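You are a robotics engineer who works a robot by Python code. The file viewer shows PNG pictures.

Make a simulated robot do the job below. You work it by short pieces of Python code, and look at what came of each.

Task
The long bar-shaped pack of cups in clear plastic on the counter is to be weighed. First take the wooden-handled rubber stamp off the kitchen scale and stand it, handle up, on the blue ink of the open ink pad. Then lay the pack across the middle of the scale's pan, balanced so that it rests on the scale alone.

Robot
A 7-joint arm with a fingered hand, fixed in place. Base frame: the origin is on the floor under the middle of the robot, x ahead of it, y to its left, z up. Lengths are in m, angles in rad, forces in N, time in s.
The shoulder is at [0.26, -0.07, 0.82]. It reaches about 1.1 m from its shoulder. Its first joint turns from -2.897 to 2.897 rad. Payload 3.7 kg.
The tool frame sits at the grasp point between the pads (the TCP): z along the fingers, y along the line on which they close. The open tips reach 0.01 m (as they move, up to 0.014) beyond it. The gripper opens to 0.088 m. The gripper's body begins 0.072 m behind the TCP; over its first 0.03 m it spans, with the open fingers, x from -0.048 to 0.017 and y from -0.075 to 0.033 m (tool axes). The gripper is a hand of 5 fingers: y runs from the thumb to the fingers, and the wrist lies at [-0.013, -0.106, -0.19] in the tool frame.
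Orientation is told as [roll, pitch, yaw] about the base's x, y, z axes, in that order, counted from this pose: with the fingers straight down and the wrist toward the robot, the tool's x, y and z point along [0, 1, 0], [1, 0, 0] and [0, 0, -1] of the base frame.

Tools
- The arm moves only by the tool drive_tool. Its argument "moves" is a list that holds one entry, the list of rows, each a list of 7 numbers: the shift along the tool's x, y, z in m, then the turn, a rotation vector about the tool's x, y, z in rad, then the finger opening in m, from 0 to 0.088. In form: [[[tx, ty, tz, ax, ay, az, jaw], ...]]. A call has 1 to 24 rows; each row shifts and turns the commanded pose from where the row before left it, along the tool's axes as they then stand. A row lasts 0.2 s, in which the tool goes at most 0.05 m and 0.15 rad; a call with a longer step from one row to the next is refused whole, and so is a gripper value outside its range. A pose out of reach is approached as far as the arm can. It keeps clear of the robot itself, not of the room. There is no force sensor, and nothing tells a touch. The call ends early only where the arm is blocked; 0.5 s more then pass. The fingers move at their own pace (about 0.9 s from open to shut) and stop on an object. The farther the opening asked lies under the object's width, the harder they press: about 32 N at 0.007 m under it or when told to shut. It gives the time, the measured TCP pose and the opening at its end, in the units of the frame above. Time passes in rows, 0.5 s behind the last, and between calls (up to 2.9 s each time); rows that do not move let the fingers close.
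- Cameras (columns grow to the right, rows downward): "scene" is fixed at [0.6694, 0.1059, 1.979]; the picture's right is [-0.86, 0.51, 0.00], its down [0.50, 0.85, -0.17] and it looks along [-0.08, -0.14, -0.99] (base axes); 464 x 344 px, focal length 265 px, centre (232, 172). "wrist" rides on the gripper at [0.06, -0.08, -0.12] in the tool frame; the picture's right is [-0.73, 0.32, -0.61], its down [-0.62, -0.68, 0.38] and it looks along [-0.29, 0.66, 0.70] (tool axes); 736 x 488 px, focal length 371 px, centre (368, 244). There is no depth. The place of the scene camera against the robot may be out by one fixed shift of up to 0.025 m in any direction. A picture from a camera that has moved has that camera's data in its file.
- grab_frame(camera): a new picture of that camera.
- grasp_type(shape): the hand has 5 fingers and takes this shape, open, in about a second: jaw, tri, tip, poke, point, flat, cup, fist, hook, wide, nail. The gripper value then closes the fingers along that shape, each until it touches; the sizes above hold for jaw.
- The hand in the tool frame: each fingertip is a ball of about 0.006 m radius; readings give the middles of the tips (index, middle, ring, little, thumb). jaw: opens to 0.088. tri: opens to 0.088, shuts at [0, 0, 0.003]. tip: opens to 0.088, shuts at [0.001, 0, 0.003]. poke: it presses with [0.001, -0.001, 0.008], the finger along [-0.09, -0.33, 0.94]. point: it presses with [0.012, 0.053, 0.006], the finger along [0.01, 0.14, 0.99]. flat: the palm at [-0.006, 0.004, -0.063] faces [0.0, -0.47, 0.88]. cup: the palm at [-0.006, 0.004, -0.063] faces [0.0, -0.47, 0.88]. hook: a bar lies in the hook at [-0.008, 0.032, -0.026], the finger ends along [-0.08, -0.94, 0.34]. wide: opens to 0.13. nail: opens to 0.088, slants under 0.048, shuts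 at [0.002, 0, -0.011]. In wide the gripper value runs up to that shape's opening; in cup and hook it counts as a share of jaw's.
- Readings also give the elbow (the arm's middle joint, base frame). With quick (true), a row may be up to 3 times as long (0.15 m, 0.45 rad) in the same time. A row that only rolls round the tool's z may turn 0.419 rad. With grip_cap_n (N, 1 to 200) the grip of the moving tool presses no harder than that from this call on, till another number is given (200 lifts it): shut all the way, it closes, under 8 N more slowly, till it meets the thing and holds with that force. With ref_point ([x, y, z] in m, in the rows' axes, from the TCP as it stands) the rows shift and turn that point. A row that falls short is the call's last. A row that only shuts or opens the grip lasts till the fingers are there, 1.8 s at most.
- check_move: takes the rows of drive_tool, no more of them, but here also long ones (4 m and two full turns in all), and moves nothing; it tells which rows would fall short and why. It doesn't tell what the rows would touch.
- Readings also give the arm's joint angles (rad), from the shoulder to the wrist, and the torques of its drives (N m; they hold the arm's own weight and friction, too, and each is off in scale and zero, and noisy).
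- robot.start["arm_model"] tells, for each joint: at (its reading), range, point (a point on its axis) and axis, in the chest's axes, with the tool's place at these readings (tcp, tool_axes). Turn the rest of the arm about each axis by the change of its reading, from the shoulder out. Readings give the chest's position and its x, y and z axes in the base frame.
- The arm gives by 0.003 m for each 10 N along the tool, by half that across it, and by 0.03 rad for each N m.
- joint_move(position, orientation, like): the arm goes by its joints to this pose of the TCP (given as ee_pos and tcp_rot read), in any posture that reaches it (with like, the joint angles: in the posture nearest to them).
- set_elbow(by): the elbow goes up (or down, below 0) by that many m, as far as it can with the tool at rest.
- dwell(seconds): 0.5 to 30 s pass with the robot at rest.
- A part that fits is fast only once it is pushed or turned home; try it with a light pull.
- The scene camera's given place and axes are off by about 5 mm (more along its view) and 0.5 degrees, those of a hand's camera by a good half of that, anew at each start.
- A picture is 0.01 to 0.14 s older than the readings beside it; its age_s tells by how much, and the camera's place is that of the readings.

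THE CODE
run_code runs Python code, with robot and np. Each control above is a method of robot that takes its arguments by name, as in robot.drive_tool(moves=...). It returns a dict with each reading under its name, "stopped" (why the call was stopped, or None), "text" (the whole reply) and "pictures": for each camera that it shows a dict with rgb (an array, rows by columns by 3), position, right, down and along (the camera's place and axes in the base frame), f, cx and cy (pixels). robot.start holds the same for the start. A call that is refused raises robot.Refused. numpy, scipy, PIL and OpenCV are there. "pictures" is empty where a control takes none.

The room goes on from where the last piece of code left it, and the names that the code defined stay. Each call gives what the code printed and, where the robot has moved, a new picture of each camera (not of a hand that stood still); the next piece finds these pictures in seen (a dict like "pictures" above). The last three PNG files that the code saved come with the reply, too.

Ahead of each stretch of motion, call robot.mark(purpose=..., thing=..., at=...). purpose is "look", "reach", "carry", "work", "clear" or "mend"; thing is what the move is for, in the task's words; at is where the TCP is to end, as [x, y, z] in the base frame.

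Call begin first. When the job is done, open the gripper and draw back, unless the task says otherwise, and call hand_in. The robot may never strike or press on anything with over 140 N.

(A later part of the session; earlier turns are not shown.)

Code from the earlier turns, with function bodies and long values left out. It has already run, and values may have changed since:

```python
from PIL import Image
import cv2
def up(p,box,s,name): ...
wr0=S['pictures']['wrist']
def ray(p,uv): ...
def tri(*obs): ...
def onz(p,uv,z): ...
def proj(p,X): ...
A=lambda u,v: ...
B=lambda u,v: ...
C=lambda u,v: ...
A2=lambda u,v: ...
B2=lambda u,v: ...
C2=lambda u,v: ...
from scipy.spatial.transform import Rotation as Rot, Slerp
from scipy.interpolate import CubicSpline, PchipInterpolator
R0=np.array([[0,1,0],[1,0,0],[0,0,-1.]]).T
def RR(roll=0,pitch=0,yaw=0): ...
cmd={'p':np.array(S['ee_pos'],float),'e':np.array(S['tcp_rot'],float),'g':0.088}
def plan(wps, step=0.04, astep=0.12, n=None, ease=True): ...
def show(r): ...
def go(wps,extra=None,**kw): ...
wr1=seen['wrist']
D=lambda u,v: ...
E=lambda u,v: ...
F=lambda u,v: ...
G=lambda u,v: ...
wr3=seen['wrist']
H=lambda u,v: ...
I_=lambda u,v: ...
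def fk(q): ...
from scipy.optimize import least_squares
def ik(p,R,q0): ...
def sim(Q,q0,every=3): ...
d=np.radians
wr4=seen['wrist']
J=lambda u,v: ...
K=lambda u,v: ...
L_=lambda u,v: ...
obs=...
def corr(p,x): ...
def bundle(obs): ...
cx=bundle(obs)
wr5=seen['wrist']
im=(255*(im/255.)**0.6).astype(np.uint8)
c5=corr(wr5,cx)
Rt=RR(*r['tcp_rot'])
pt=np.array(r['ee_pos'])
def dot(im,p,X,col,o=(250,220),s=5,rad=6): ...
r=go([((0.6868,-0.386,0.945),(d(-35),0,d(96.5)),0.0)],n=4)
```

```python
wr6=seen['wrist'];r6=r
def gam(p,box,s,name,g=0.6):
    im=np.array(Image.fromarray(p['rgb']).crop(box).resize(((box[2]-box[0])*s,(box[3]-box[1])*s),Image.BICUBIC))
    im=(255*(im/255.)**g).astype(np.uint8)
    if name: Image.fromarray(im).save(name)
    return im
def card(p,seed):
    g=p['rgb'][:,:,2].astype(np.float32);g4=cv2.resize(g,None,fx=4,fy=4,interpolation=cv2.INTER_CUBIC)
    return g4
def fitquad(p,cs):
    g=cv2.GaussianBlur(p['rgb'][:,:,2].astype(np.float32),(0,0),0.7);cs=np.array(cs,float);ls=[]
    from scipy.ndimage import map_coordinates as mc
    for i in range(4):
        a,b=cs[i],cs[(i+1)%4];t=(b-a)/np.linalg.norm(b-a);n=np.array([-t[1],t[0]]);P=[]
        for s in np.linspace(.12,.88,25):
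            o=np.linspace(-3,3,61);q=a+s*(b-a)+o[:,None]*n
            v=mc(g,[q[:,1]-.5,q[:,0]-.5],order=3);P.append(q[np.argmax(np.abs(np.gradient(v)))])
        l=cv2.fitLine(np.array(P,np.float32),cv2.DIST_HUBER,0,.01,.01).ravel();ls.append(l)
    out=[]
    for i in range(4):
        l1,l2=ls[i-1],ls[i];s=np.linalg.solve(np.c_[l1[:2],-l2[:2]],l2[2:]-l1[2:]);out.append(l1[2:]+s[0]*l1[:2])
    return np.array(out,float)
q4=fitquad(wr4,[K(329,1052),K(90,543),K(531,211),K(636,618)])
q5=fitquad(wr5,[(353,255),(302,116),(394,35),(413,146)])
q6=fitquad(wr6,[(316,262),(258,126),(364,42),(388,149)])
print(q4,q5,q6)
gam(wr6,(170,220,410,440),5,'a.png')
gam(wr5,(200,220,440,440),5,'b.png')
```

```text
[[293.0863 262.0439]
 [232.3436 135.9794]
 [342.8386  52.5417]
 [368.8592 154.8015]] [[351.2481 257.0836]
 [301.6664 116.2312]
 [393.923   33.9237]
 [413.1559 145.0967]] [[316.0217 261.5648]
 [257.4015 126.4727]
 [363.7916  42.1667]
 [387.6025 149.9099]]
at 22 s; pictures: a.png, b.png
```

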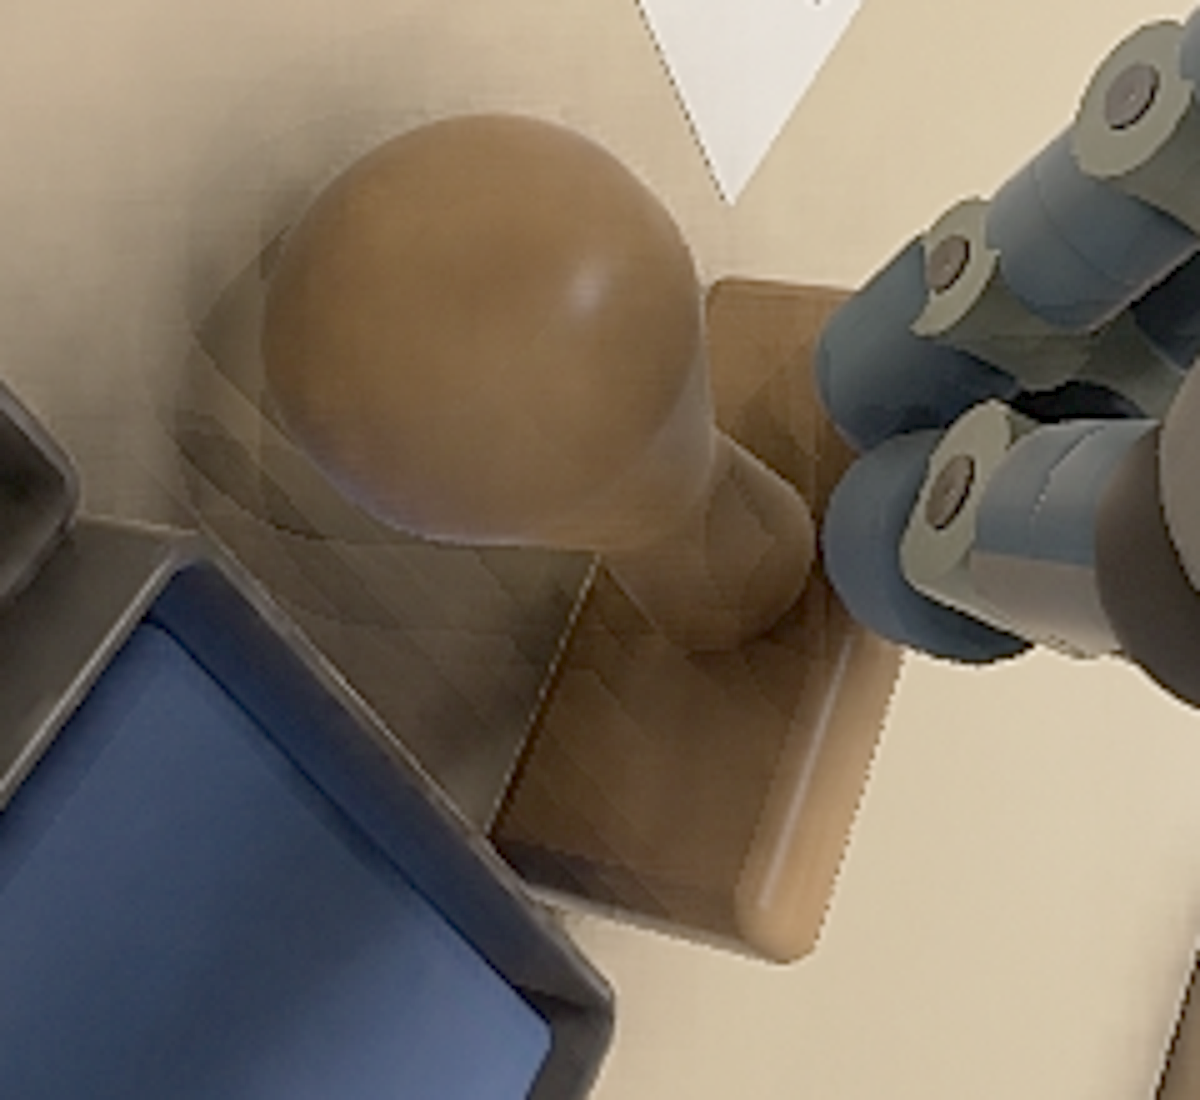

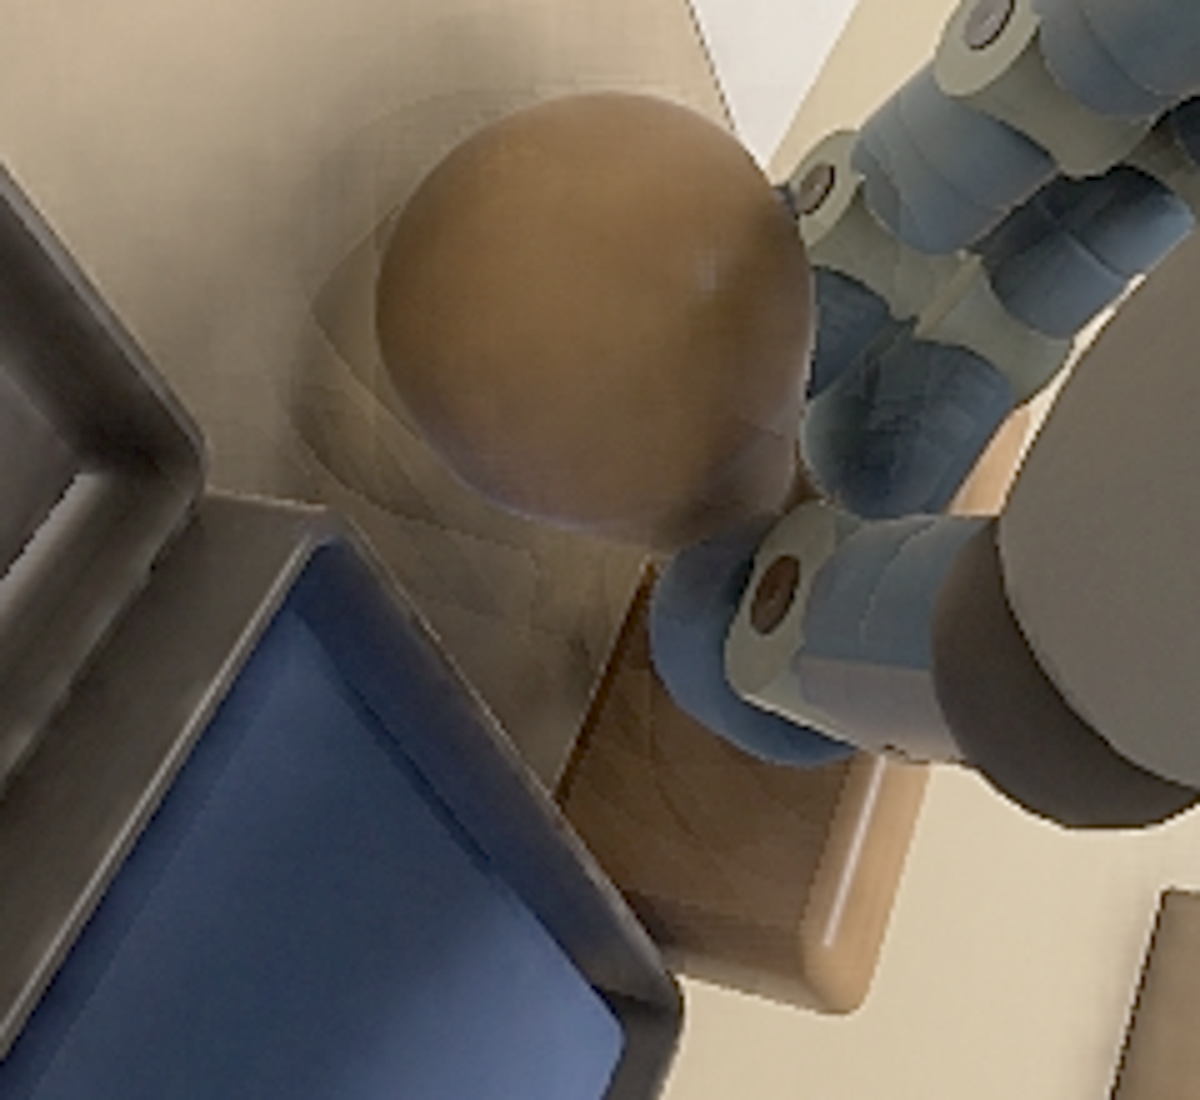

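```python
M_=lambda u,v:(170+u/5,220+v/5)
N_=lambda u,v:(200+u/5,220+v/5)
for i,k in enumerate(['card1','card2','card3','card4']):
    obs[k]=[o for o in obs[k] if o[0] is not wr4]+[(wr4,q4[i]),(wr5,q5[i]),(wr6,q6[i])]
obs['waist2']=[(wr6,M_(655,487))]
o2={k:v for k,v in obs.items() if len(v)>1}
cx=bundle(o2)
Rt=RR(*r6['tcp_rot']);pt=np.array(r6['ee_pos'])
print('cam in tool',Rt.T@(wr6['position']-pt))
for t in (r6['fingertips'][0],r6['fingertips'][4]):
    print((proj(wr6,pt+Rt@t)-[170,220])*5,(proj(corr(wr6,cx),pt+Rt@t)-[170,220])*5)
for nm,pp in (('raw',wr6),('cor',corr(wr6,cx))):
    for z in (0.919,0.921,0.923): print(nm,z,'waist',onz(pp,M_(657,487),z),'knob',onz(pp,M_(482,328),z),'root',onz(pp,M_(728,562),z))
```

```text
cost 13.022909707937572 128 [ 0.0024 -0.     -0.0009 -0.002  -0.0053 -0.0011  0.0036  0.0039  0.022
 -0.0027  0.0027 -0.0017]
T [0.6272 0.2641 0.9189] [0.6306 0.2634 0.9158] [[-0.0, -0.0], [-0.1, -0.0]]
d1 [0.6376 0.3491 0.9196] [0.639  0.3497 0.9185] [[-0.1, -0.0], [-0.7, 0.1], [2.8, 1.2], [-2.6, -1.0]]
d2 [0.6384 0.2888 0.9196] [0.6415 0.2881 0.9176] [[-0.1, 0.1], [-0.2, 0.2]]
d3 [0.6153 0.289  0.9195] [0.6192 0.2888 0.9141] [[0.3, 0.0], [0.6, -0.3]]
d4 [0.6153 0.3491 0.9196] [0.6186 0.35   0.9158] [[-0.2, -0.3], [-0.3, -0.5]]
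card1 [ 0.6915 -0.3498  0.9062] [ 0.6906 -0.3552  0.9085] [[0.1, 0.3], [0.0, 0.1], [-1.0, -1.2], [0.0, 2.2], [0.3, -0.8]]
card2 [ 0.6162 -0.3549  0.9063] [ 0.6162 -0.362   0.9096] [[0.2, 0.2], [-0.1, 0.7], [-1.0, -1.2], [0.1, 2.3], [0.8, -0.4]]
card3 [ 0.6071 -0.2288  0.9062] [ 0.6077 -0.2357  0.9074] [[0.0, 0.1], [-0.2, 0.9], [-0.5, -0.9], [0.5, 1.3], [0.4, -0.1]]
card4 [ 0.683  -0.223   0.9061] [ 0.6813 -0.2323  0.9087] [[-0.0, -0.2], [-0.1, -0.9], [0.6, 1.1], [0.6, -0.3]]
knob0 [0.7331 0.3669 0.9813] [0.7375 0.3681 0.9767] [[-0.9, 0.1], [0.7, 1.2], [0.1, 0.3]]
c1 [0.7044 0.3528 0.9351] [0.7048 0.3531 0.9355] [[-0.7, 0.0], [0.5, 0.4]]
c2 [0.7039 0.3802 0.9321] [0.7042 0.3802 0.933 ] [[-1.2, -0.1], [0.9, 0.8]]
ink3 [ 0.6554 -0.4306  0.9221] [ 0.6557 -0.4348  0.9285] [[-0.4, 0.0], [0.0, 0.1], [-0.1, -0.3]]
ink4 [ 0.7148 -0.4218  0.9221] [ 0.7158 -0.4214  0.92  ] [[0.5, -0.6], [-0.2, -1.0]]
rim3 [ 0.6513 -0.4272  0.9248] [ 0.6522 -0.4268  0.9222] [[0.3, -0.5], [0.1, -0.9]]
rim4 [ 0.7182 -0.4174  0.9242] [ 0.7192 -0.417   0.9218] [[-0.5, 0.5], [0.0, 0.8]]
ink1 [ 0.7287 -0.5175  0.9221] [ 0.734  -0.5371  0.9071] [[0.3, 0.1], [-0.0, 0.2]]
waist [ 0.6874 -0.3882  0.9245] [ 0.6884 -0.3933  0.93  ] [[0.4, -2.2], [-0.1, -3.0], [0.3, -0.5]]
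blk [ 0.7093 -0.4144  0.9372] [ 0.7103 -0.4141  0.935 ] [[1.1, -1.1], [-0.0, -2.0]]
cam in tool [ 0.0579 -0.0798 -0.1215]
[829.3633 391.7247] [811.8159 386.3185]
[878.9452 521.3392] [860.1649 515.0693]
raw 0.919 waist [ 0.6898 -0.3899  0.919 ] knob [ 0.6623 -0.3997  0.919 ] root [ 0.7045 -0.3855  0.919 ]
raw 0.921 waist [ 0.6874 -0.3919  0.921 ] knob [ 0.6605 -0.4014  0.921 ] root [ 0.7018 -0.3876  0.921 ]
raw 0.923 waist [ 0.685  -0.3938  0.923 ] knob [ 0.6588 -0.4032  0.923 ] root [ 0.6991 -0.3896  0.923 ]
cor 0.919 waist [ 0.6921 -0.3886  0.919 ] knob [ 0.6641 -0.3984  0.919 ] root [ 0.707  -0.3842  0.919 ]
cor 0.921 waist [ 0.6897 -0.3905  0.921 ] knob [ 0.6623 -0.4001  0.921 ] root [ 0.7043 -0.3862  0.921 ]
cor 0.923 waist [ 0.6873 -0.3924  0.923 ] knob [ 0.6605 -0.4018  0.923 ] root [ 0.7016 -0.3882  0.923 ]
at 22 s; pictures: none, as the robot has not moved
```

```python
Mc=np.array([Rt.T@wr6['right'],Rt.T@wr6['down'],Rt.T@wr6['along']]);pc=Rt.T@(wr6['position']-pt)
tc={'position':pc,'right':Mc[0],'down':Mc[1],'along':Mc[2],'f':371.4,'cx':368,'cy':244}
def ov(p,tips,box,s,name):
    im=gam(p,box,s,None,0.55)
    for t in tips:
        u=(proj(tc,t)-box[:2])*s;rad=0.006/((np.array(t)-pc)@Mc[2])*371.4*s
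        cv2.circle(im,(int(u[0]),int(u[1])),int(rad),(255,0,0),1)
    Image.fromarray(im).save(name)
ov(wr4,[[0.007,0.0232,0.003],[-0.007,0.0232,0.003],[0,-0.0232,0.0026]],(290,210,450,420),6,'a.png')
ov(wr0,[[0.0055,0.0497,0.002],[-0.0087,0.0496,0.003],[-0.0225,0.0496,0],[-0.0005,-0.0503,0.0012]],(270,180,470,488),4,'b.png')
ov(wr3,[[0.0066,0.0128,0.0035],[-0.007,0.0132,0.003],[0.0002,-0.0140,0.003]],(290,210,450,420),6,'c.png')
```

```text
at 22 s; pictures: a.png, b.png, c.png
```

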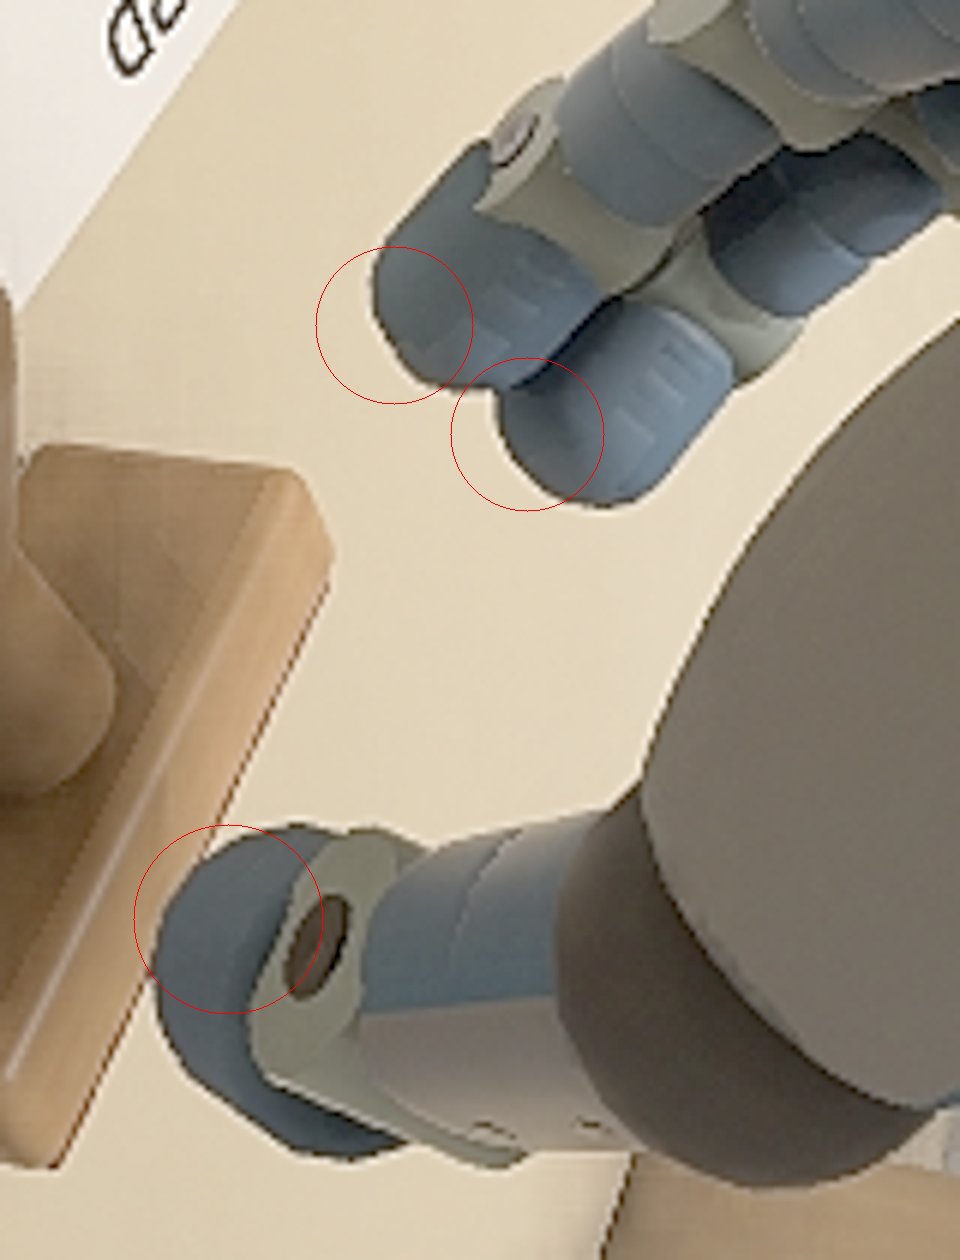

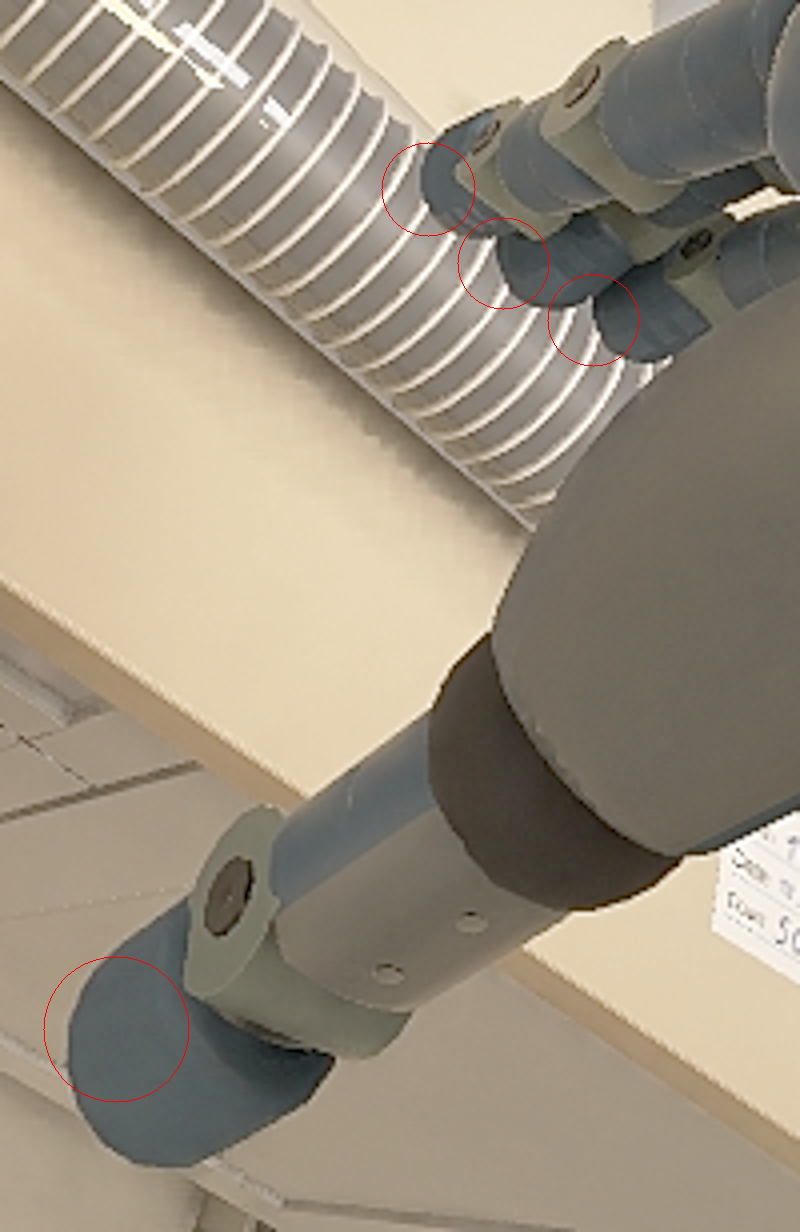

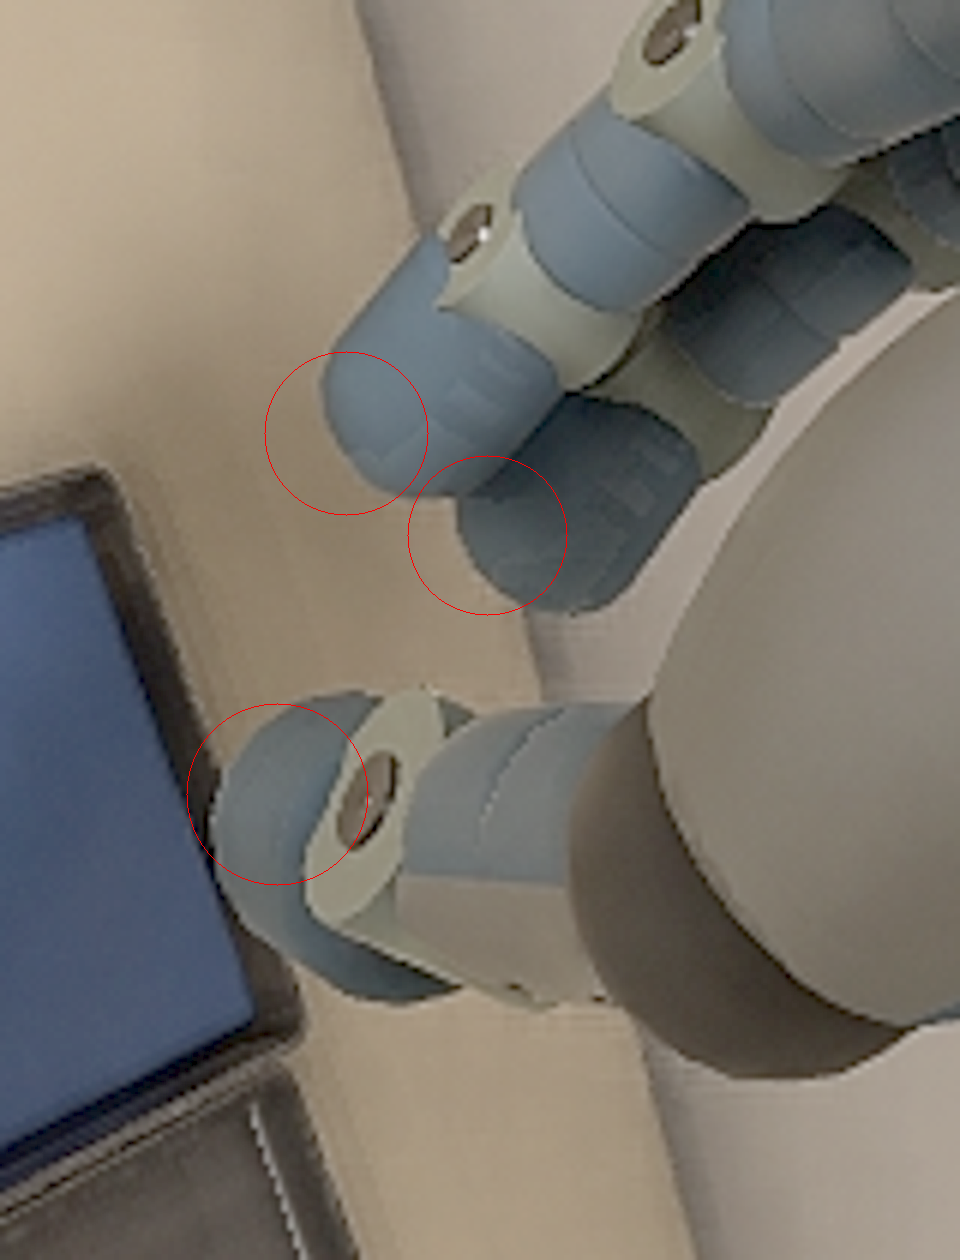

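```python
for z,pts in ((0.906,[(490,832),(600,558)]),(0.9355,[(818,945),(902,655)]),(0.9355,[(763,905),(838,660)])):
    a,b=[onz(wr6,M_(*u),z) for u in pts];print(a,b,np.degrees(np.arctan2(*(b-a)[[1,0]])))
for z,pts in ((0.906,[(527,808),(650,590)]),(0.9355,[(800,970),(1027,480)]),(0.9355,[(758,897),(903,600)])):
    a,b=[onz(wr4,J(*u),z) for u in pts];print('before',a,b,np.degrees(np.arctan2(*(b-a)[[1,0]])))
print('waist before',onz(wr4,J(700,505),.921),'rim now',[onz(wr6,M_(*u),.922) for u in [(195,545),(612,1005)]])
g2=((0.6868,-0.3905,0.916),(d(-32),0,d(102)),0.025)
rows,Q=plan([((0.6868,-0.3895,0.938),(d(-33),0,d(100)),0.025),g2],step=0.008)
print(robot.check_move(moves=[rows])['text'])
```

```text
[ 0.7123 -0.4123  0.906 ] [ 0.7041 -0.3877  0.906 ] 108.43428409802222
[ 0.7214 -0.4104  0.9355] [ 0.7127 -0.3865  0.9355] 110.07878408003036
[ 0.71   -0.4139  0.9355] [ 0.7031 -0.3948  0.9355] 110.14923745576863
before [ 0.7115 -0.4087  0.906 ] [ 0.7076 -0.3847  0.906 ] 99.26678510933002
before [ 0.7214 -0.4124  0.9355] [ 0.7148 -0.3568  0.9355] 96.8388745542059
before [ 0.71   -0.4126  0.9355] [ 0.7062 -0.382   0.9355] 97.15998505080174
waist before [ 0.6904 -0.387   0.921 ] rim now [array([ 0.6529, -0.4294,  0.922 ]), array([ 0.7182, -0.4211,  0.922 ])]
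every row is in reach
fingertips at the last pose, as now bent (base frame): [[0.682, -0.39, 0.91], [0.694, -0.387, 0.918], [0.681, -0.398, 0.967], [0.687, -0.398, 0.977], [0.689, -0.395, 0.914]]
at 22 s; pictures: scene, wrist
```

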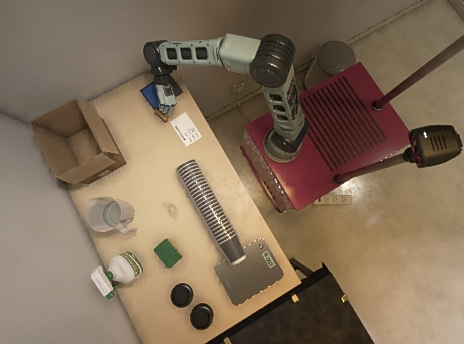

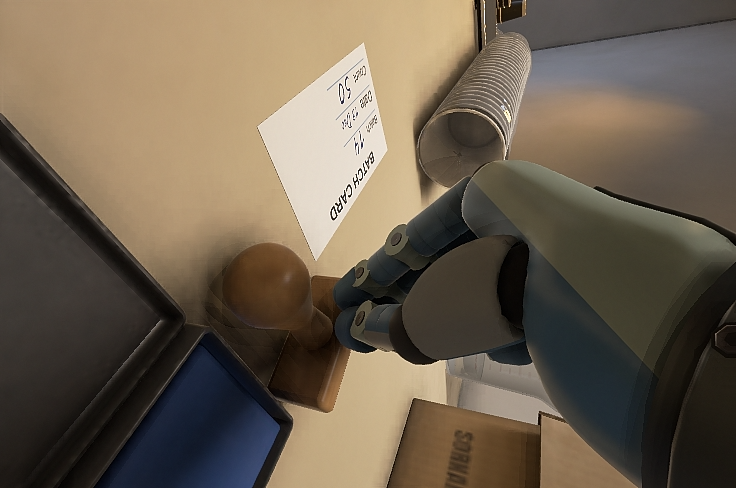

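```python
robot.mark(purpose='mend',thing='rubber stamp',at=[0.687,-0.391,0.916])
r=go([((0.6868,-0.389,0.941),(d(-33.5),0,d(100)),0.026),((0.6868,-0.3905,0.9163),(d(-32),0,d(103)),0.026)],step=0.008,astep=0.04)
```

```text
{'stopped': None, 'time': 23.3, 'ee_pos': [0.6877, -0.3896, 0.9143], 'tcp_rot': [-0.562, -0.003, 1.792], 'finger_gap': 0.0255, 'fingertips': [[0.0073, 0.0177, 0.0032], [-0.0072, 0.019, 0.0032], [-0.0211, -0.0066, -0.0471], [-0.0305, -0.0074, -0.0519], [0.0, -0.0193, 0.0021]], 'joint angles': [1.082, 0.337, 0.248, 1.749, 0.651, 1.503, -3.011], 'joint torques': [-0.37, -24.2, 0.66, -9.15, 0.55, 0.43, -0.04], 'elbow': [0.3613, -0.2361, 1.2455]}
cmd {'p': array([ 0.6868, -0.3905,  0.9163]), 'e': array([-0.5585,  0.    ,  1.7977]), 'g': 0.026}
at 23 s; pictures: scene, wrist
```

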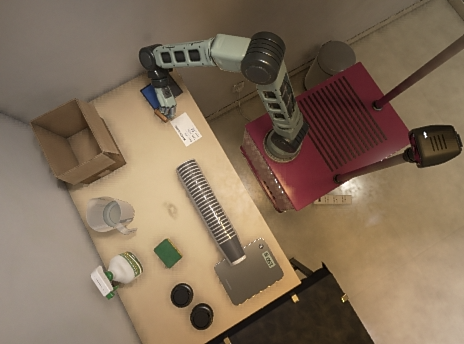

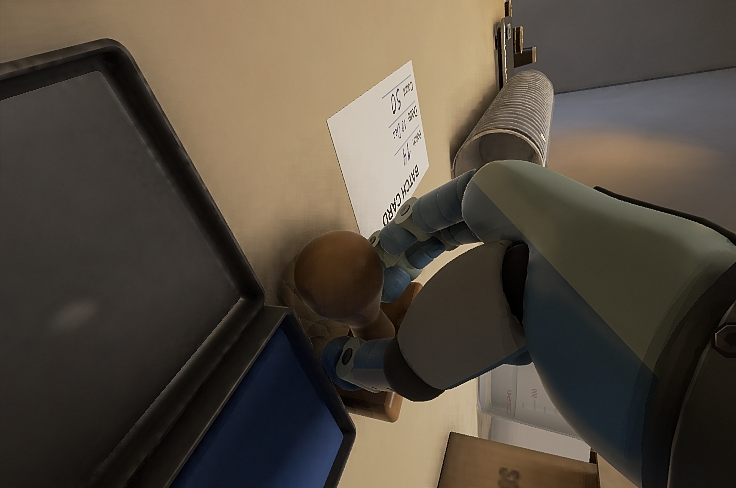

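```python
wr7=seen['wrist']
gam(wr7,(240,210,450,430),5,'a.png',0.5)
```

```text
at 23 s; pictures: a.png
```

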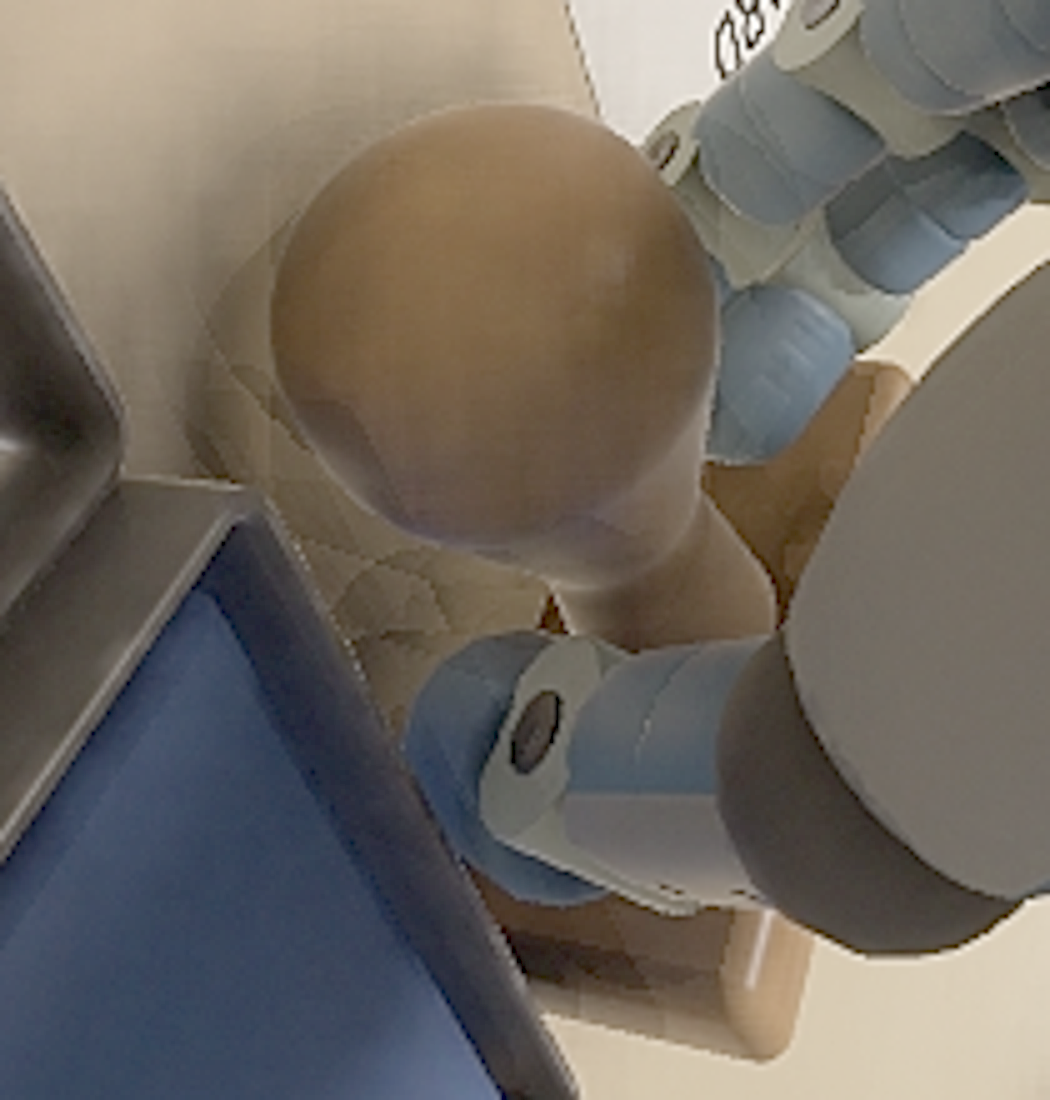

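```python
robot.mark(purpose='mend',thing='rubber stamp',at=[0.687,-0.387,0.942])
r=robot.drive_tool(moves=[[[0,0,0,0,0,0,0.0],[0,0,0,0,0,0,0.0]]],grip_cap_n=10);cmd['g']=0.0;show(r)
wr8=robot.grab_frame(camera='wrist')['pictures']['wrist']
if r['finger_gap']>0.004:
    r=go([((0.6868,-0.387,0.942),(d(-32),0,d(102)),0.0)],n=4)
gam(wr8,(240,210,450,430),5,'a.png',0.5)
```

```text
{'stopped': None, 'time': 24.6, 'ee_pos': [0.6876, -0.3896, 0.9146], 'tcp_rot': [-0.562, -0.003, 1.792], 'finger_gap': 0.0112, 'fingertips': [[0.0075, 0.0094, 0.0027], [-0.0079, 0.0124, 0.0026], [-0.0207, -0.0055, -0.0488], [-0.0305, -0.0066, -0.0539], [0.0006, -0.0111, 0.0022]], 'joint angles': [1.082, 0.335, 0.248, 1.749, 0.651, 1.504, -3.011], 'joint torques': [-0.04, -23.6, 1.01, -9.09, 0.59, 0.44, -0.03], 'elbow': [0.3613, -0.2361, 1.2455]}
{'stopped': None, 'time': 25.8, 'ee_pos': [0.6871, -0.3865, 0.9419], 'tcp_rot': [-0.56, -0.002, 1.785], 'finger_gap': 0.01, 'fingertips': [[0.0077, 0.0078, 0.0025], [-0.0077, 0.0111, 0.0023], [-0.0204, -0.0048, -0.0535], [-0.0309, -0.005, -0.0586], [-0.0005, -0.0119, 0.002]], 'joint angles': [1.082, 0.305, 0.248, 1.724, 0.66, 1.543, -2.974], 'joint torques': [0.2, -22.85, 0.94, -9.43, 0.7, 0.44, -0.03], 'elbow': [0.3559, -0.2202, 1.2525]}
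cmd {'p': array([ 0.6868, -0.387 ,  0.942 ]), 'e': array([-0.5585,  0.    ,  1.7802]), 'g': 0.0}
at 26 s; pictures: scene, wrist, a.png
```

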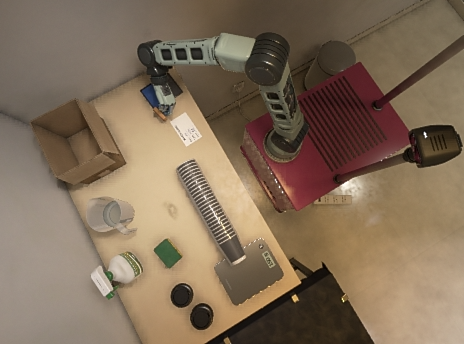

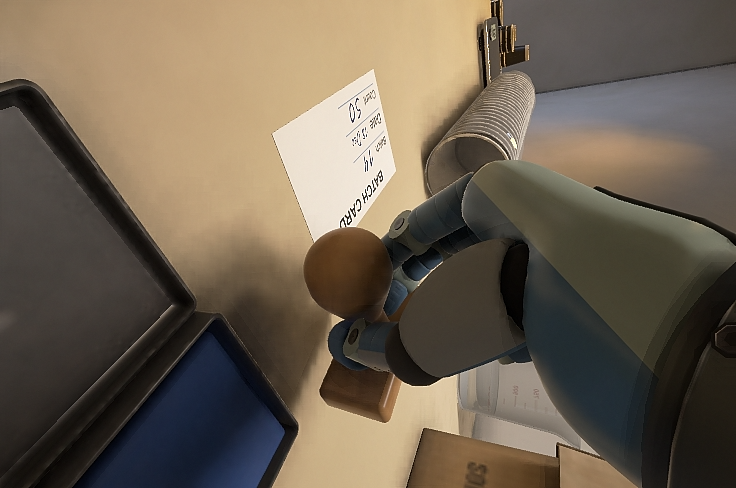

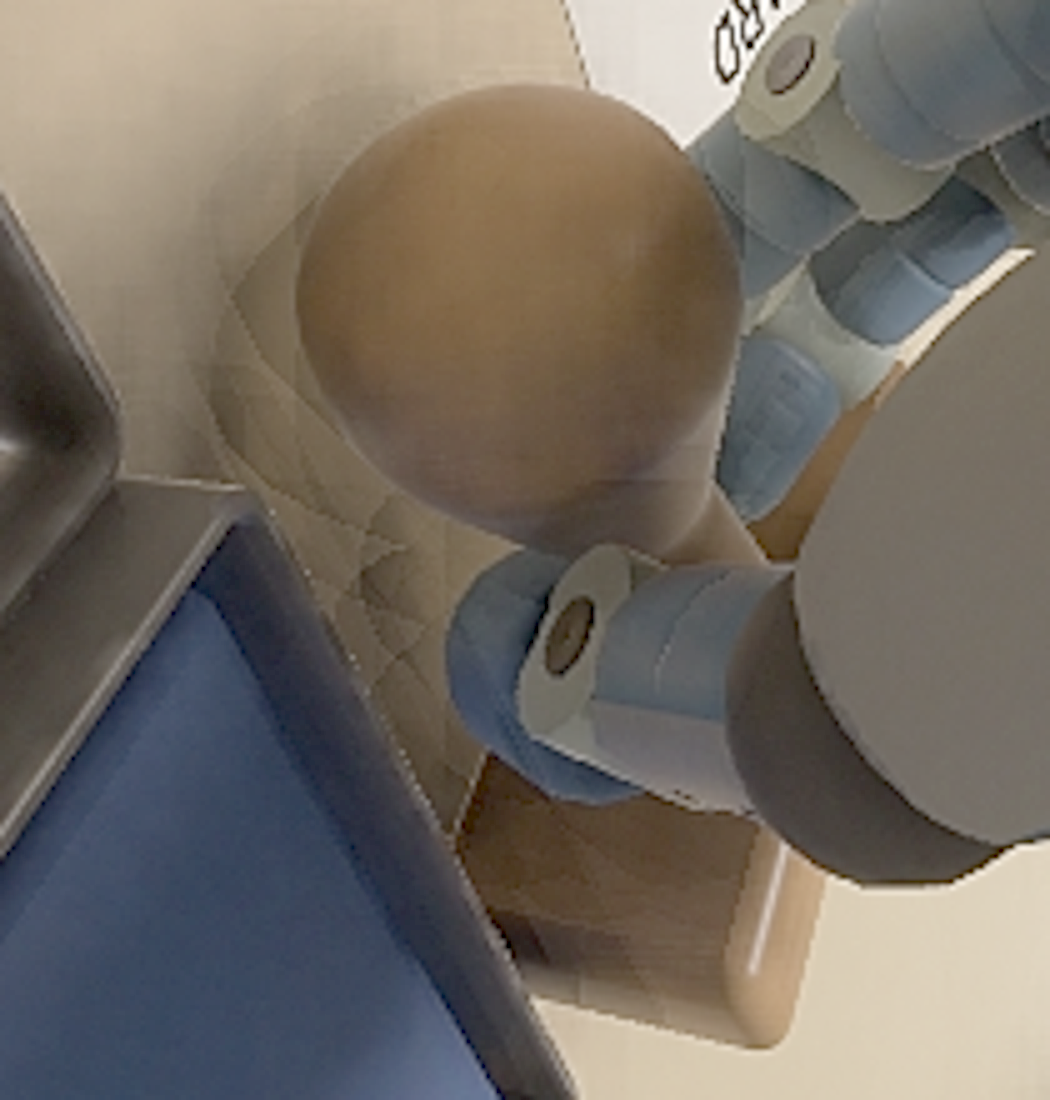

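```python
wr9=seen['wrist'];r9=r
gam(wr9,(240,210,450,430),5,'a.png',0.5)
gam(wr9,(305,345,415,430),10,'b.png',0.5)
```

```text
at 26 s; pictures: a.png, b.png
```

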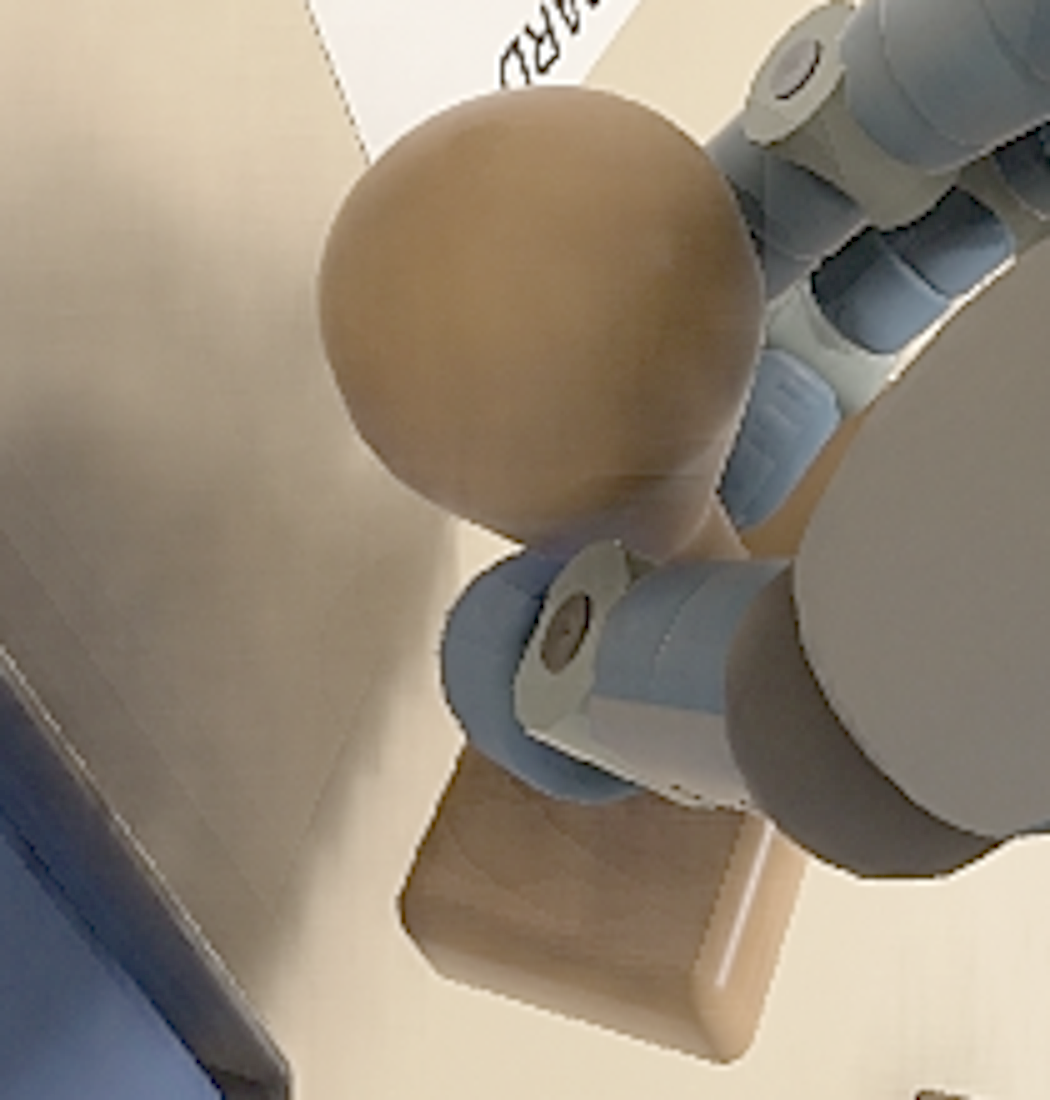

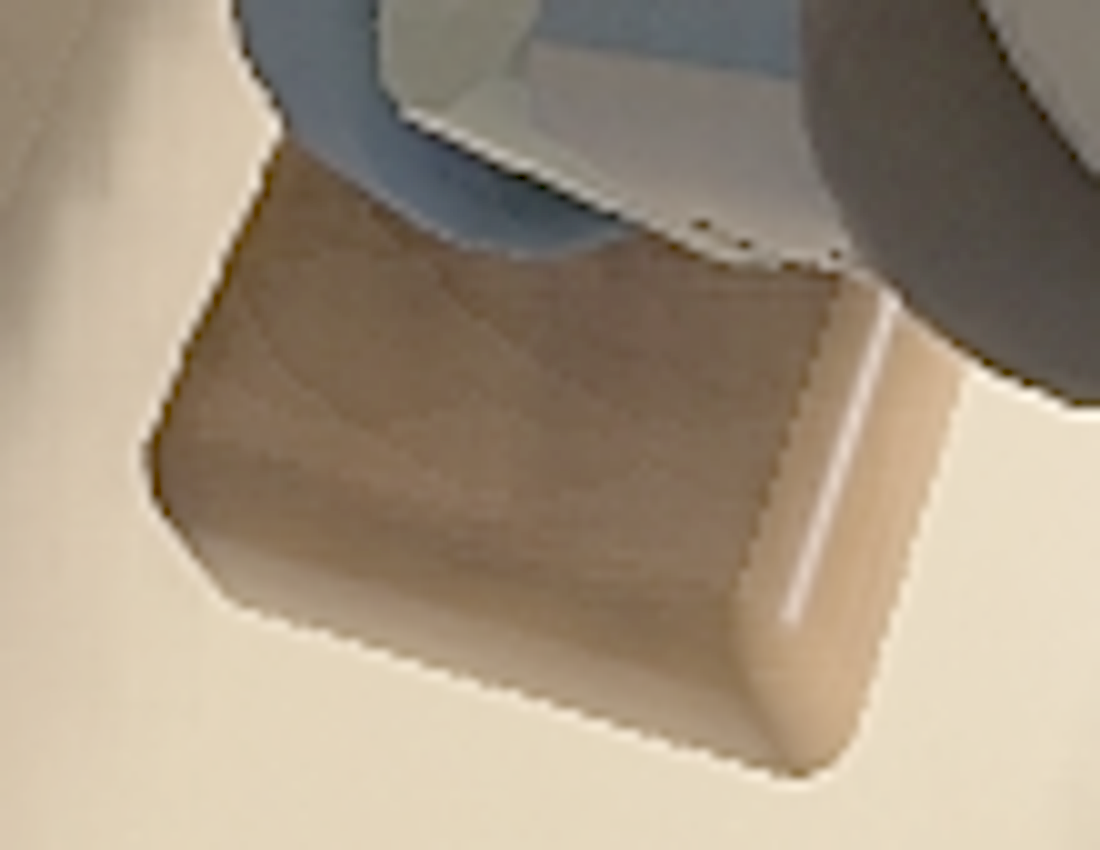

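```python
P9=lambda u,v:(240+u/5,210+v/5)
Q9=lambda u,v:(305+u/10,345+v/10)
from scipy.optimize import minimize_scalar
# stamp frame: origin middle of block's top face, z up the handle, x long axis
def sres(p,kn,bl,T,dm):
    Lh,Wh,Th,rc,ka,kc,kz=dm;t,R=T;out=[]
    for uv in kn:
        o,dd=ray(p,uv);o=R.T@(o-t)-[0,0,kz];dd=R.T@dd;sc=np.array([1,1,ka/kc]);o=o*sc;dd=dd*sc;dd/=np.linalg.norm(dd)
        out.append(np.linalg.norm(np.cross(o,dd))-ka)
    hs=np.array([Lh-rc,Wh-rc,Th-rc])
    for uv in bl:
        o,dd=ray(p,uv);o=R.T@(o-t)+[0,0,Th];dd=R.T@dd;s0=-o@dd
        ss=s0+np.linspace(-.05,.05,1001);q=np.abs(o+ss[:,None]*dd)-hs
        sd=np.linalg.norm(np.maximum(q,0),axis=1)+np.minimum(q.max(1),0);out.append(sd.min()-rc)
    return np.array(out)
V={0:(wr0,[F(*u) for u in [(460,160),(385,190),(355,270),(570,200),(635,285),(645,350),(605,435)]],[F(*u) for u in [(165,585),(270,522),(380,465),(153,630),(165,675),(260,745),(350,812),(655,570),(610,525),(555,477)]]),
1:(wr1,[D(*u) for u in [(735,97),(620,130),(540,205),(502,330),(560,470),(700,518),(830,465),(910,360),(920,270),(850,140)]],[D(*u) for u in [(130,340),(330,280),(520,220),(85,390),(120,540),(158,685),(190,700),(400,625),(640,527)]]),
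3:(wr3,[I_(*u) for u in [(765,980),(755,1070),(225,1120)]],[I_(*u) for u in [(0,348),(400,253),(790,160),(850,190),(866,280),(790,372),(650,415),(100,575)]]),
4:(wr4,[J(*u) for u in [(585,116),(480,142),(400,215),(373,300),(400,395),(680,145),(745,225)]],[J(*u) for u in [(790,370),(890,380),(985,388),(1015,420),(1029,465),(972,595),(838,890),(795,975),(700,957),(527,808),(590,695),(650,592)]]),
6:(wr6,[M_(*u) for u in [(490,113),(380,145),(290,230),(262,340),(295,440),(600,145),(680,235),(702,330)]],[M_(*u) for u in [(720,277),(800,283),(490,832),(545,695),(598,562),(560,908),(680,938),(785,965),(818,945),(860,800),(900,660)]]),
9:(wr9,[P9(*u) for u in [(550,86),(430,118),(350,195),(319,300),(350,435),(660,118),(735,195),(764,300)]],[Q9(*u) for u in [(280,135),(210,290),(145,440),(160,510),(230,600),(500,692),(790,780),(850,745),(905,570),(960,380)]]+[P9(862,412)])}
def lying(az): 
    h=np.array([np.cos(az),np.sin(az),0]);x=np.array([-h[1],h[0],0]);return np.c_[x,np.cross(h,x),h]
def TT(v,Rb): return v[:3],Rot.from_rotvec(v[3:6]).as_matrix()@Rb
def allres(v):
    dm=v[:7];out=[]
    for k in (0,1): out.append(sres(*V[k],(v[7+3*k:10+3*k],Rot.from_rotvec([0,0,v[13]]).as_matrix()),dm)/(.0007 if k==0 else .0004))
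    out.append((v[7:10]-v[10:13])/.002)
    for k in (3,4): out.append(sres(*V[k],TT(np.r_[v[14:17]+(v[32:35] if k==3 else 0),v[17:20]],lying(d(187))),dm)/.0003)
    out.append(v[32:35]/.0015)
    out.append(sres(*V[6],TT(v[20:26],lying(d(200))),dm)/.0003)
    out.append(sres(*V[9],TT(v[26:32],lying(d(195))),dm)/.0003)
    return np.concatenate(out)
v0=np.r_[.0315,.015,.007,.003,.016,.013,.047, .735,.368,.934,.735,.368,.934,0.03, .706,-.386,.921,0,0,0, .703,-.386,.921,0,0,0, .705,-.383,.949,0,0,0, 0,0,0]
s=least_squares(allres,v0,x_scale=np.r_[[.001]*13,.03,([.001]*3+[.03]*3)*3,[.001]*3],diff_step=None,loss='soft_l1')
v=s.x;dm=v[:7];print(s.cost,'dims',dm,'upright',v[7:14],v[32:35])
for nm,vv,az in (('B',v[14:20],187),('C',v[20:26],200),('held',v[26:32],195)):
    t,R=TT(vv,lying(d(az)));print(nm,t,'h',R[:,2],'az',np.degrees(np.arctan2(R[1,2],R[0,2]))%360,'long',R[:,0])
Rt=RR(*r9['tcp_rot']);pt=np.array(r9['ee_pos'])
st_t,st_R=Rt.T@(t-pt),Rt.T@R
print('in tool',st_t,st_R)
```

```text
20.485684212774927 dims [0.0306 0.0147 0.0068 0.0027 0.0157 0.0156 0.0437] upright [0.7307 0.3634 0.941  0.7311 0.3687 0.9403 0.0377] [-0.0009 -0.0014 -0.0004]
B [ 0.7062 -0.3847  0.9209] h [-0.9924 -0.1227  0.0136] az 187.04691491604885 long [ 0.1228 -0.9924  0.0111]
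C [ 0.7027 -0.3866  0.92  ] h [-0.9491 -0.3147  0.0129] az 198.34483484421304 long [ 0.3148 -0.9491  0.0094]
held [ 0.7019 -0.3822  0.9446] h [-0.9591 -0.2657  0.0976] az 195.48673639376338 long [ 0.2617 -0.9637 -0.0527]
in tool [-0.0145  0.0011  0.0059] [[-0.0161 -0.6129  0.79  ]
 [-0.9974 -0.0454 -0.0556]
 [ 0.07   -0.7888 -0.6106]]
at 26 s; pictures: none, as the robot has not moved
```

```python
def eul(R): return Rot.from_matrix(R@R0.T).as_euler('xyz')
def place_pose(xy,zb,az):
    Rs=Rot.from_rotvec([0,0,az]).as_matrix();Rt_=Rs@st_R.T
    return np.array([xy[0],xy[1],zb+0.0165])-Rt_@st_t,eul(Rt_)
pp,ee=place_pose((0.6925,-0.477),0.920,d(97));print(pp,np.degrees(ee))
hov=pp+[0,0,0.022]
for pit in (0,-20):
    wps=[((0.688,-0.392,0.985),(d(-20),d(pit*.3),d(80)),0),((0.69,-0.42,1.005),(d(10),d(pit),d(10)),0),((0.69,-0.468,0.995),(ee[0]-d(10),ee[1]*.8+d(pit*.3),ee[2]+d(17)),0),(hov,ee,0)]
    rows,Q=plan(wps,astep=0.145)
    print(len(rows),np.linalg.norm(np.array(rows)[:,3:6],axis=1).max(),np.linalg.norm(np.array(rows)[:,3:6],axis=1).sum())
    sim(Q,r9['joint angles'])
```

```text
[ 0.6966 -0.4761  0.9516] [ 52.2993   3.1872 -80.3925]
27 0.14223142713597775 3.528889025518899
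0 [ 1.07  0.3   0.24  1.72  0.66  1.53 -2.92] elbow [ 0.35 -0.22  1.25] wrist [ 0.62  -0.506  1.118]
3 [ 1.03  0.23  0.2   1.69  0.66  1.46 -2.5 ] elbow [ 0.34 -0.19  1.27] wrist [ 0.617 -0.487  1.167]
6 [ 0.98  0.2   0.15  1.68  0.65  1.36 -2.08] elbow [ 0.34 -0.18  1.27] wrist [ 0.616 -0.478  1.185]
9 [ 0.95  0.19  0.11  1.67  0.65  1.27 -1.68] elbow [ 0.34 -0.17  1.27] wrist [ 0.61  -0.478  1.192]
12 [ 0.94  0.18  0.06  1.69  0.68  1.18 -1.32] elbow [ 0.34 -0.17  1.27] wrist [ 0.597 -0.482  1.191]
15 [ 0.94  0.16  0.02  1.73  0.74  1.06 -0.99] elbow [ 0.33 -0.16  1.27] wrist [ 0.577 -0.485  1.182]
18 [ 0.93  0.13 -0.02  1.81  0.82  0.9  -0.69] elbow [ 0.32 -0.15  1.28] wrist [ 0.553 -0.479  1.168]
21 [ 0.93  0.08 -0.03  1.92  0.94  0.68 -0.45] elbow [ 0.31 -0.14  1.28] wrist [ 0.531 -0.458  1.147]
24 [ 0.91  0.04 -0.02  2.07  1.28  0.39 -0.42] elbow [ 0.3  -0.12  1.28] wrist [ 0.521 -0.421  1.109]
26 [ 0.9   0.04 -0.    2.13  1.66  0.28 -0.66] elbow [ 0.3  -0.12  1.28] wrist [ 0.524 -0.404  1.085]
27 0.1417594882844235 3.3473760809521007
0 [ 1.08  0.3   0.24  1.72  0.67  1.54 -2.92] elbow [ 0.35 -0.22  1.25] wrist [ 0.62  -0.508  1.116]
3 [ 1.05  0.26  0.2   1.67  0.72  1.52 -2.51] elbow [ 0.35 -0.21  1.26] wrist [ 0.614 -0.505  1.155]
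6 [ 1.04  0.24  0.15  1.69  0.82  1.45 -2.16] elbow [ 0.34 -0.2   1.26] wrist [ 0.597 -0.509  1.159]
9 [ 1.05  0.21  0.12  1.75  0.96  1.33 -1.89] elbow [ 0.33 -0.19  1.27] wrist [ 0.569 -0.508  1.153]
12 [ 1.06  0.16  0.09  1.83  1.09  1.17 -1.67] elbow [ 0.32 -0.17  1.27] wrist [ 0.542 -0.496  1.144]
15 [ 1.05  0.11  0.07  1.9   1.16  0.98 -1.41] elbow [ 0.31 -0.15  1.28] wrist [ 0.525 -0.477  1.139]
18 [ 1.03  0.08  0.05  1.96  1.18  0.77 -1.09] elbow [ 0.3  -0.14  1.28] wrist [ 0.519 -0.459  1.136]
21 [ 1.01  0.05  0.05  2.01  1.2   0.58 -0.75] elbow [ 0.3  -0.12  1.28] wrist [ 0.517 -0.44   1.129]
24 [ 0.99  0.03  0.07  2.09  1.42  0.36 -0.57] elbow [ 0.29 -0.12  1.28] wrist [ 0.519 -0.415  1.103]
26 [ 0.98  0.04  0.08  2.13  1.66  0.28 -0.66] elbow [ 0.3  -0.12  1.28] wrist [ 0.524 -0.404  1.085]
at 26 s; pictures: none, as the robot has not moved
```

```python
import inspect
_plan=plan
def plan(wps,step=0.04,astep=0.12,n=None,ease=True,w=None):
    P=np.array([np.r_[cmd['p'],cmd['e'],cmd['g']]]+[np.r_[x[0],x[1],x[2]] for x in wps])
    def lens(Z):
        a=Rot.from_euler('xyz',Z[:,3:6]);return np.maximum(np.linalg.norm(np.diff(Z[:,:3],axis=0),axis=1)/step,(a[:-1].inv()*a[1:]).magnitude()/astep)+1e-9
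    s=np.r_[0,np.cumsum(lens(P))]
    f=PchipInterpolator(s,P,axis=0)
    ss=np.linspace(0,s[-1],600);L=np.r_[0,np.cumsum(lens(f(ss)))]
    if w is None:
        if n is None: n=int(np.ceil(L[-1]+(1.8 if ease else 0)))
        w=np.ones(n)
        if ease and n>=4: w[0]=w[-1]=0.35;w[1]=w[-2]=0.75
    w=np.array(w,float)
    Q=f(np.interp(np.cumsum(w)/w.sum()*L[-1],L,ss))
    rows=[];p=cmd['p'];R=RR(*cmd['e'])
    for q in Q:
        Rn=RR(*q[3:6]);rows.append([*map(float,R.T@(q[:3]-p)),*map(float,Rot.from_matrix(R.T@Rn).as_rotvec()),float(max(q[6],0))]);p=q[:3];R=Rn
    return rows,Q
kw=dict(astep=0.145,step=0.03,w=[.6]+[1]*22+[.55])
rows,Q=plan(wps,**kw)
mx=np.linalg.norm(np.array(rows)[:,3:6],axis=1).max();print(mx)
t_=robot.check_move(moves=[rows])['text'];print(t_)
if mx<0.15 and 'every row' in t_:
    robot.mark(purpose='mend',thing='rubber stamp',at=[float(x) for x in pp])
    r=go(wps,**kw)
```

```text
0.1446017822196044
every row is in reach
fingertips at the last pose, as now bent (base frame): [[0.705, -0.483, 0.977], [0.696, -0.487, 0.965], [0.641, -0.481, 0.991], [0.631, -0.483, 0.986], [0.696, -0.464, 0.973]]
{'stopped': None, 'time': 31.1, 'ee_pos': [0.6965, -0.4752, 0.9749], 'tcp_rot': [0.912, 0.052, -1.4], 'finger_gap': 0.0092, 'fingertips': [[0.0077, 0.0078, 0.0025], [-0.0081, 0.0125, 0.0029], [-0.0207, -0.0043, -0.0542], [-0.0309, -0.005, -0.0586], [-0.0015, -0.0123, 0.0018]], 'joint angles': [0.935, 0.035, 0.035, 2.131, 1.66, 0.283, -0.661], 'joint torques': [0.59, -14.41, -0.56, -10.25, 0.28, 0.33, 0.0], 'elbow': [0.2968, -0.1168, 1.2852]}
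cmd {'p': array([ 0.6966, -0.4761,  0.9736]), 'e': array([ 0.9128,  0.0556, -1.4031]), 'g': 0.0}
at 31 s; pictures: scene, wrist
```

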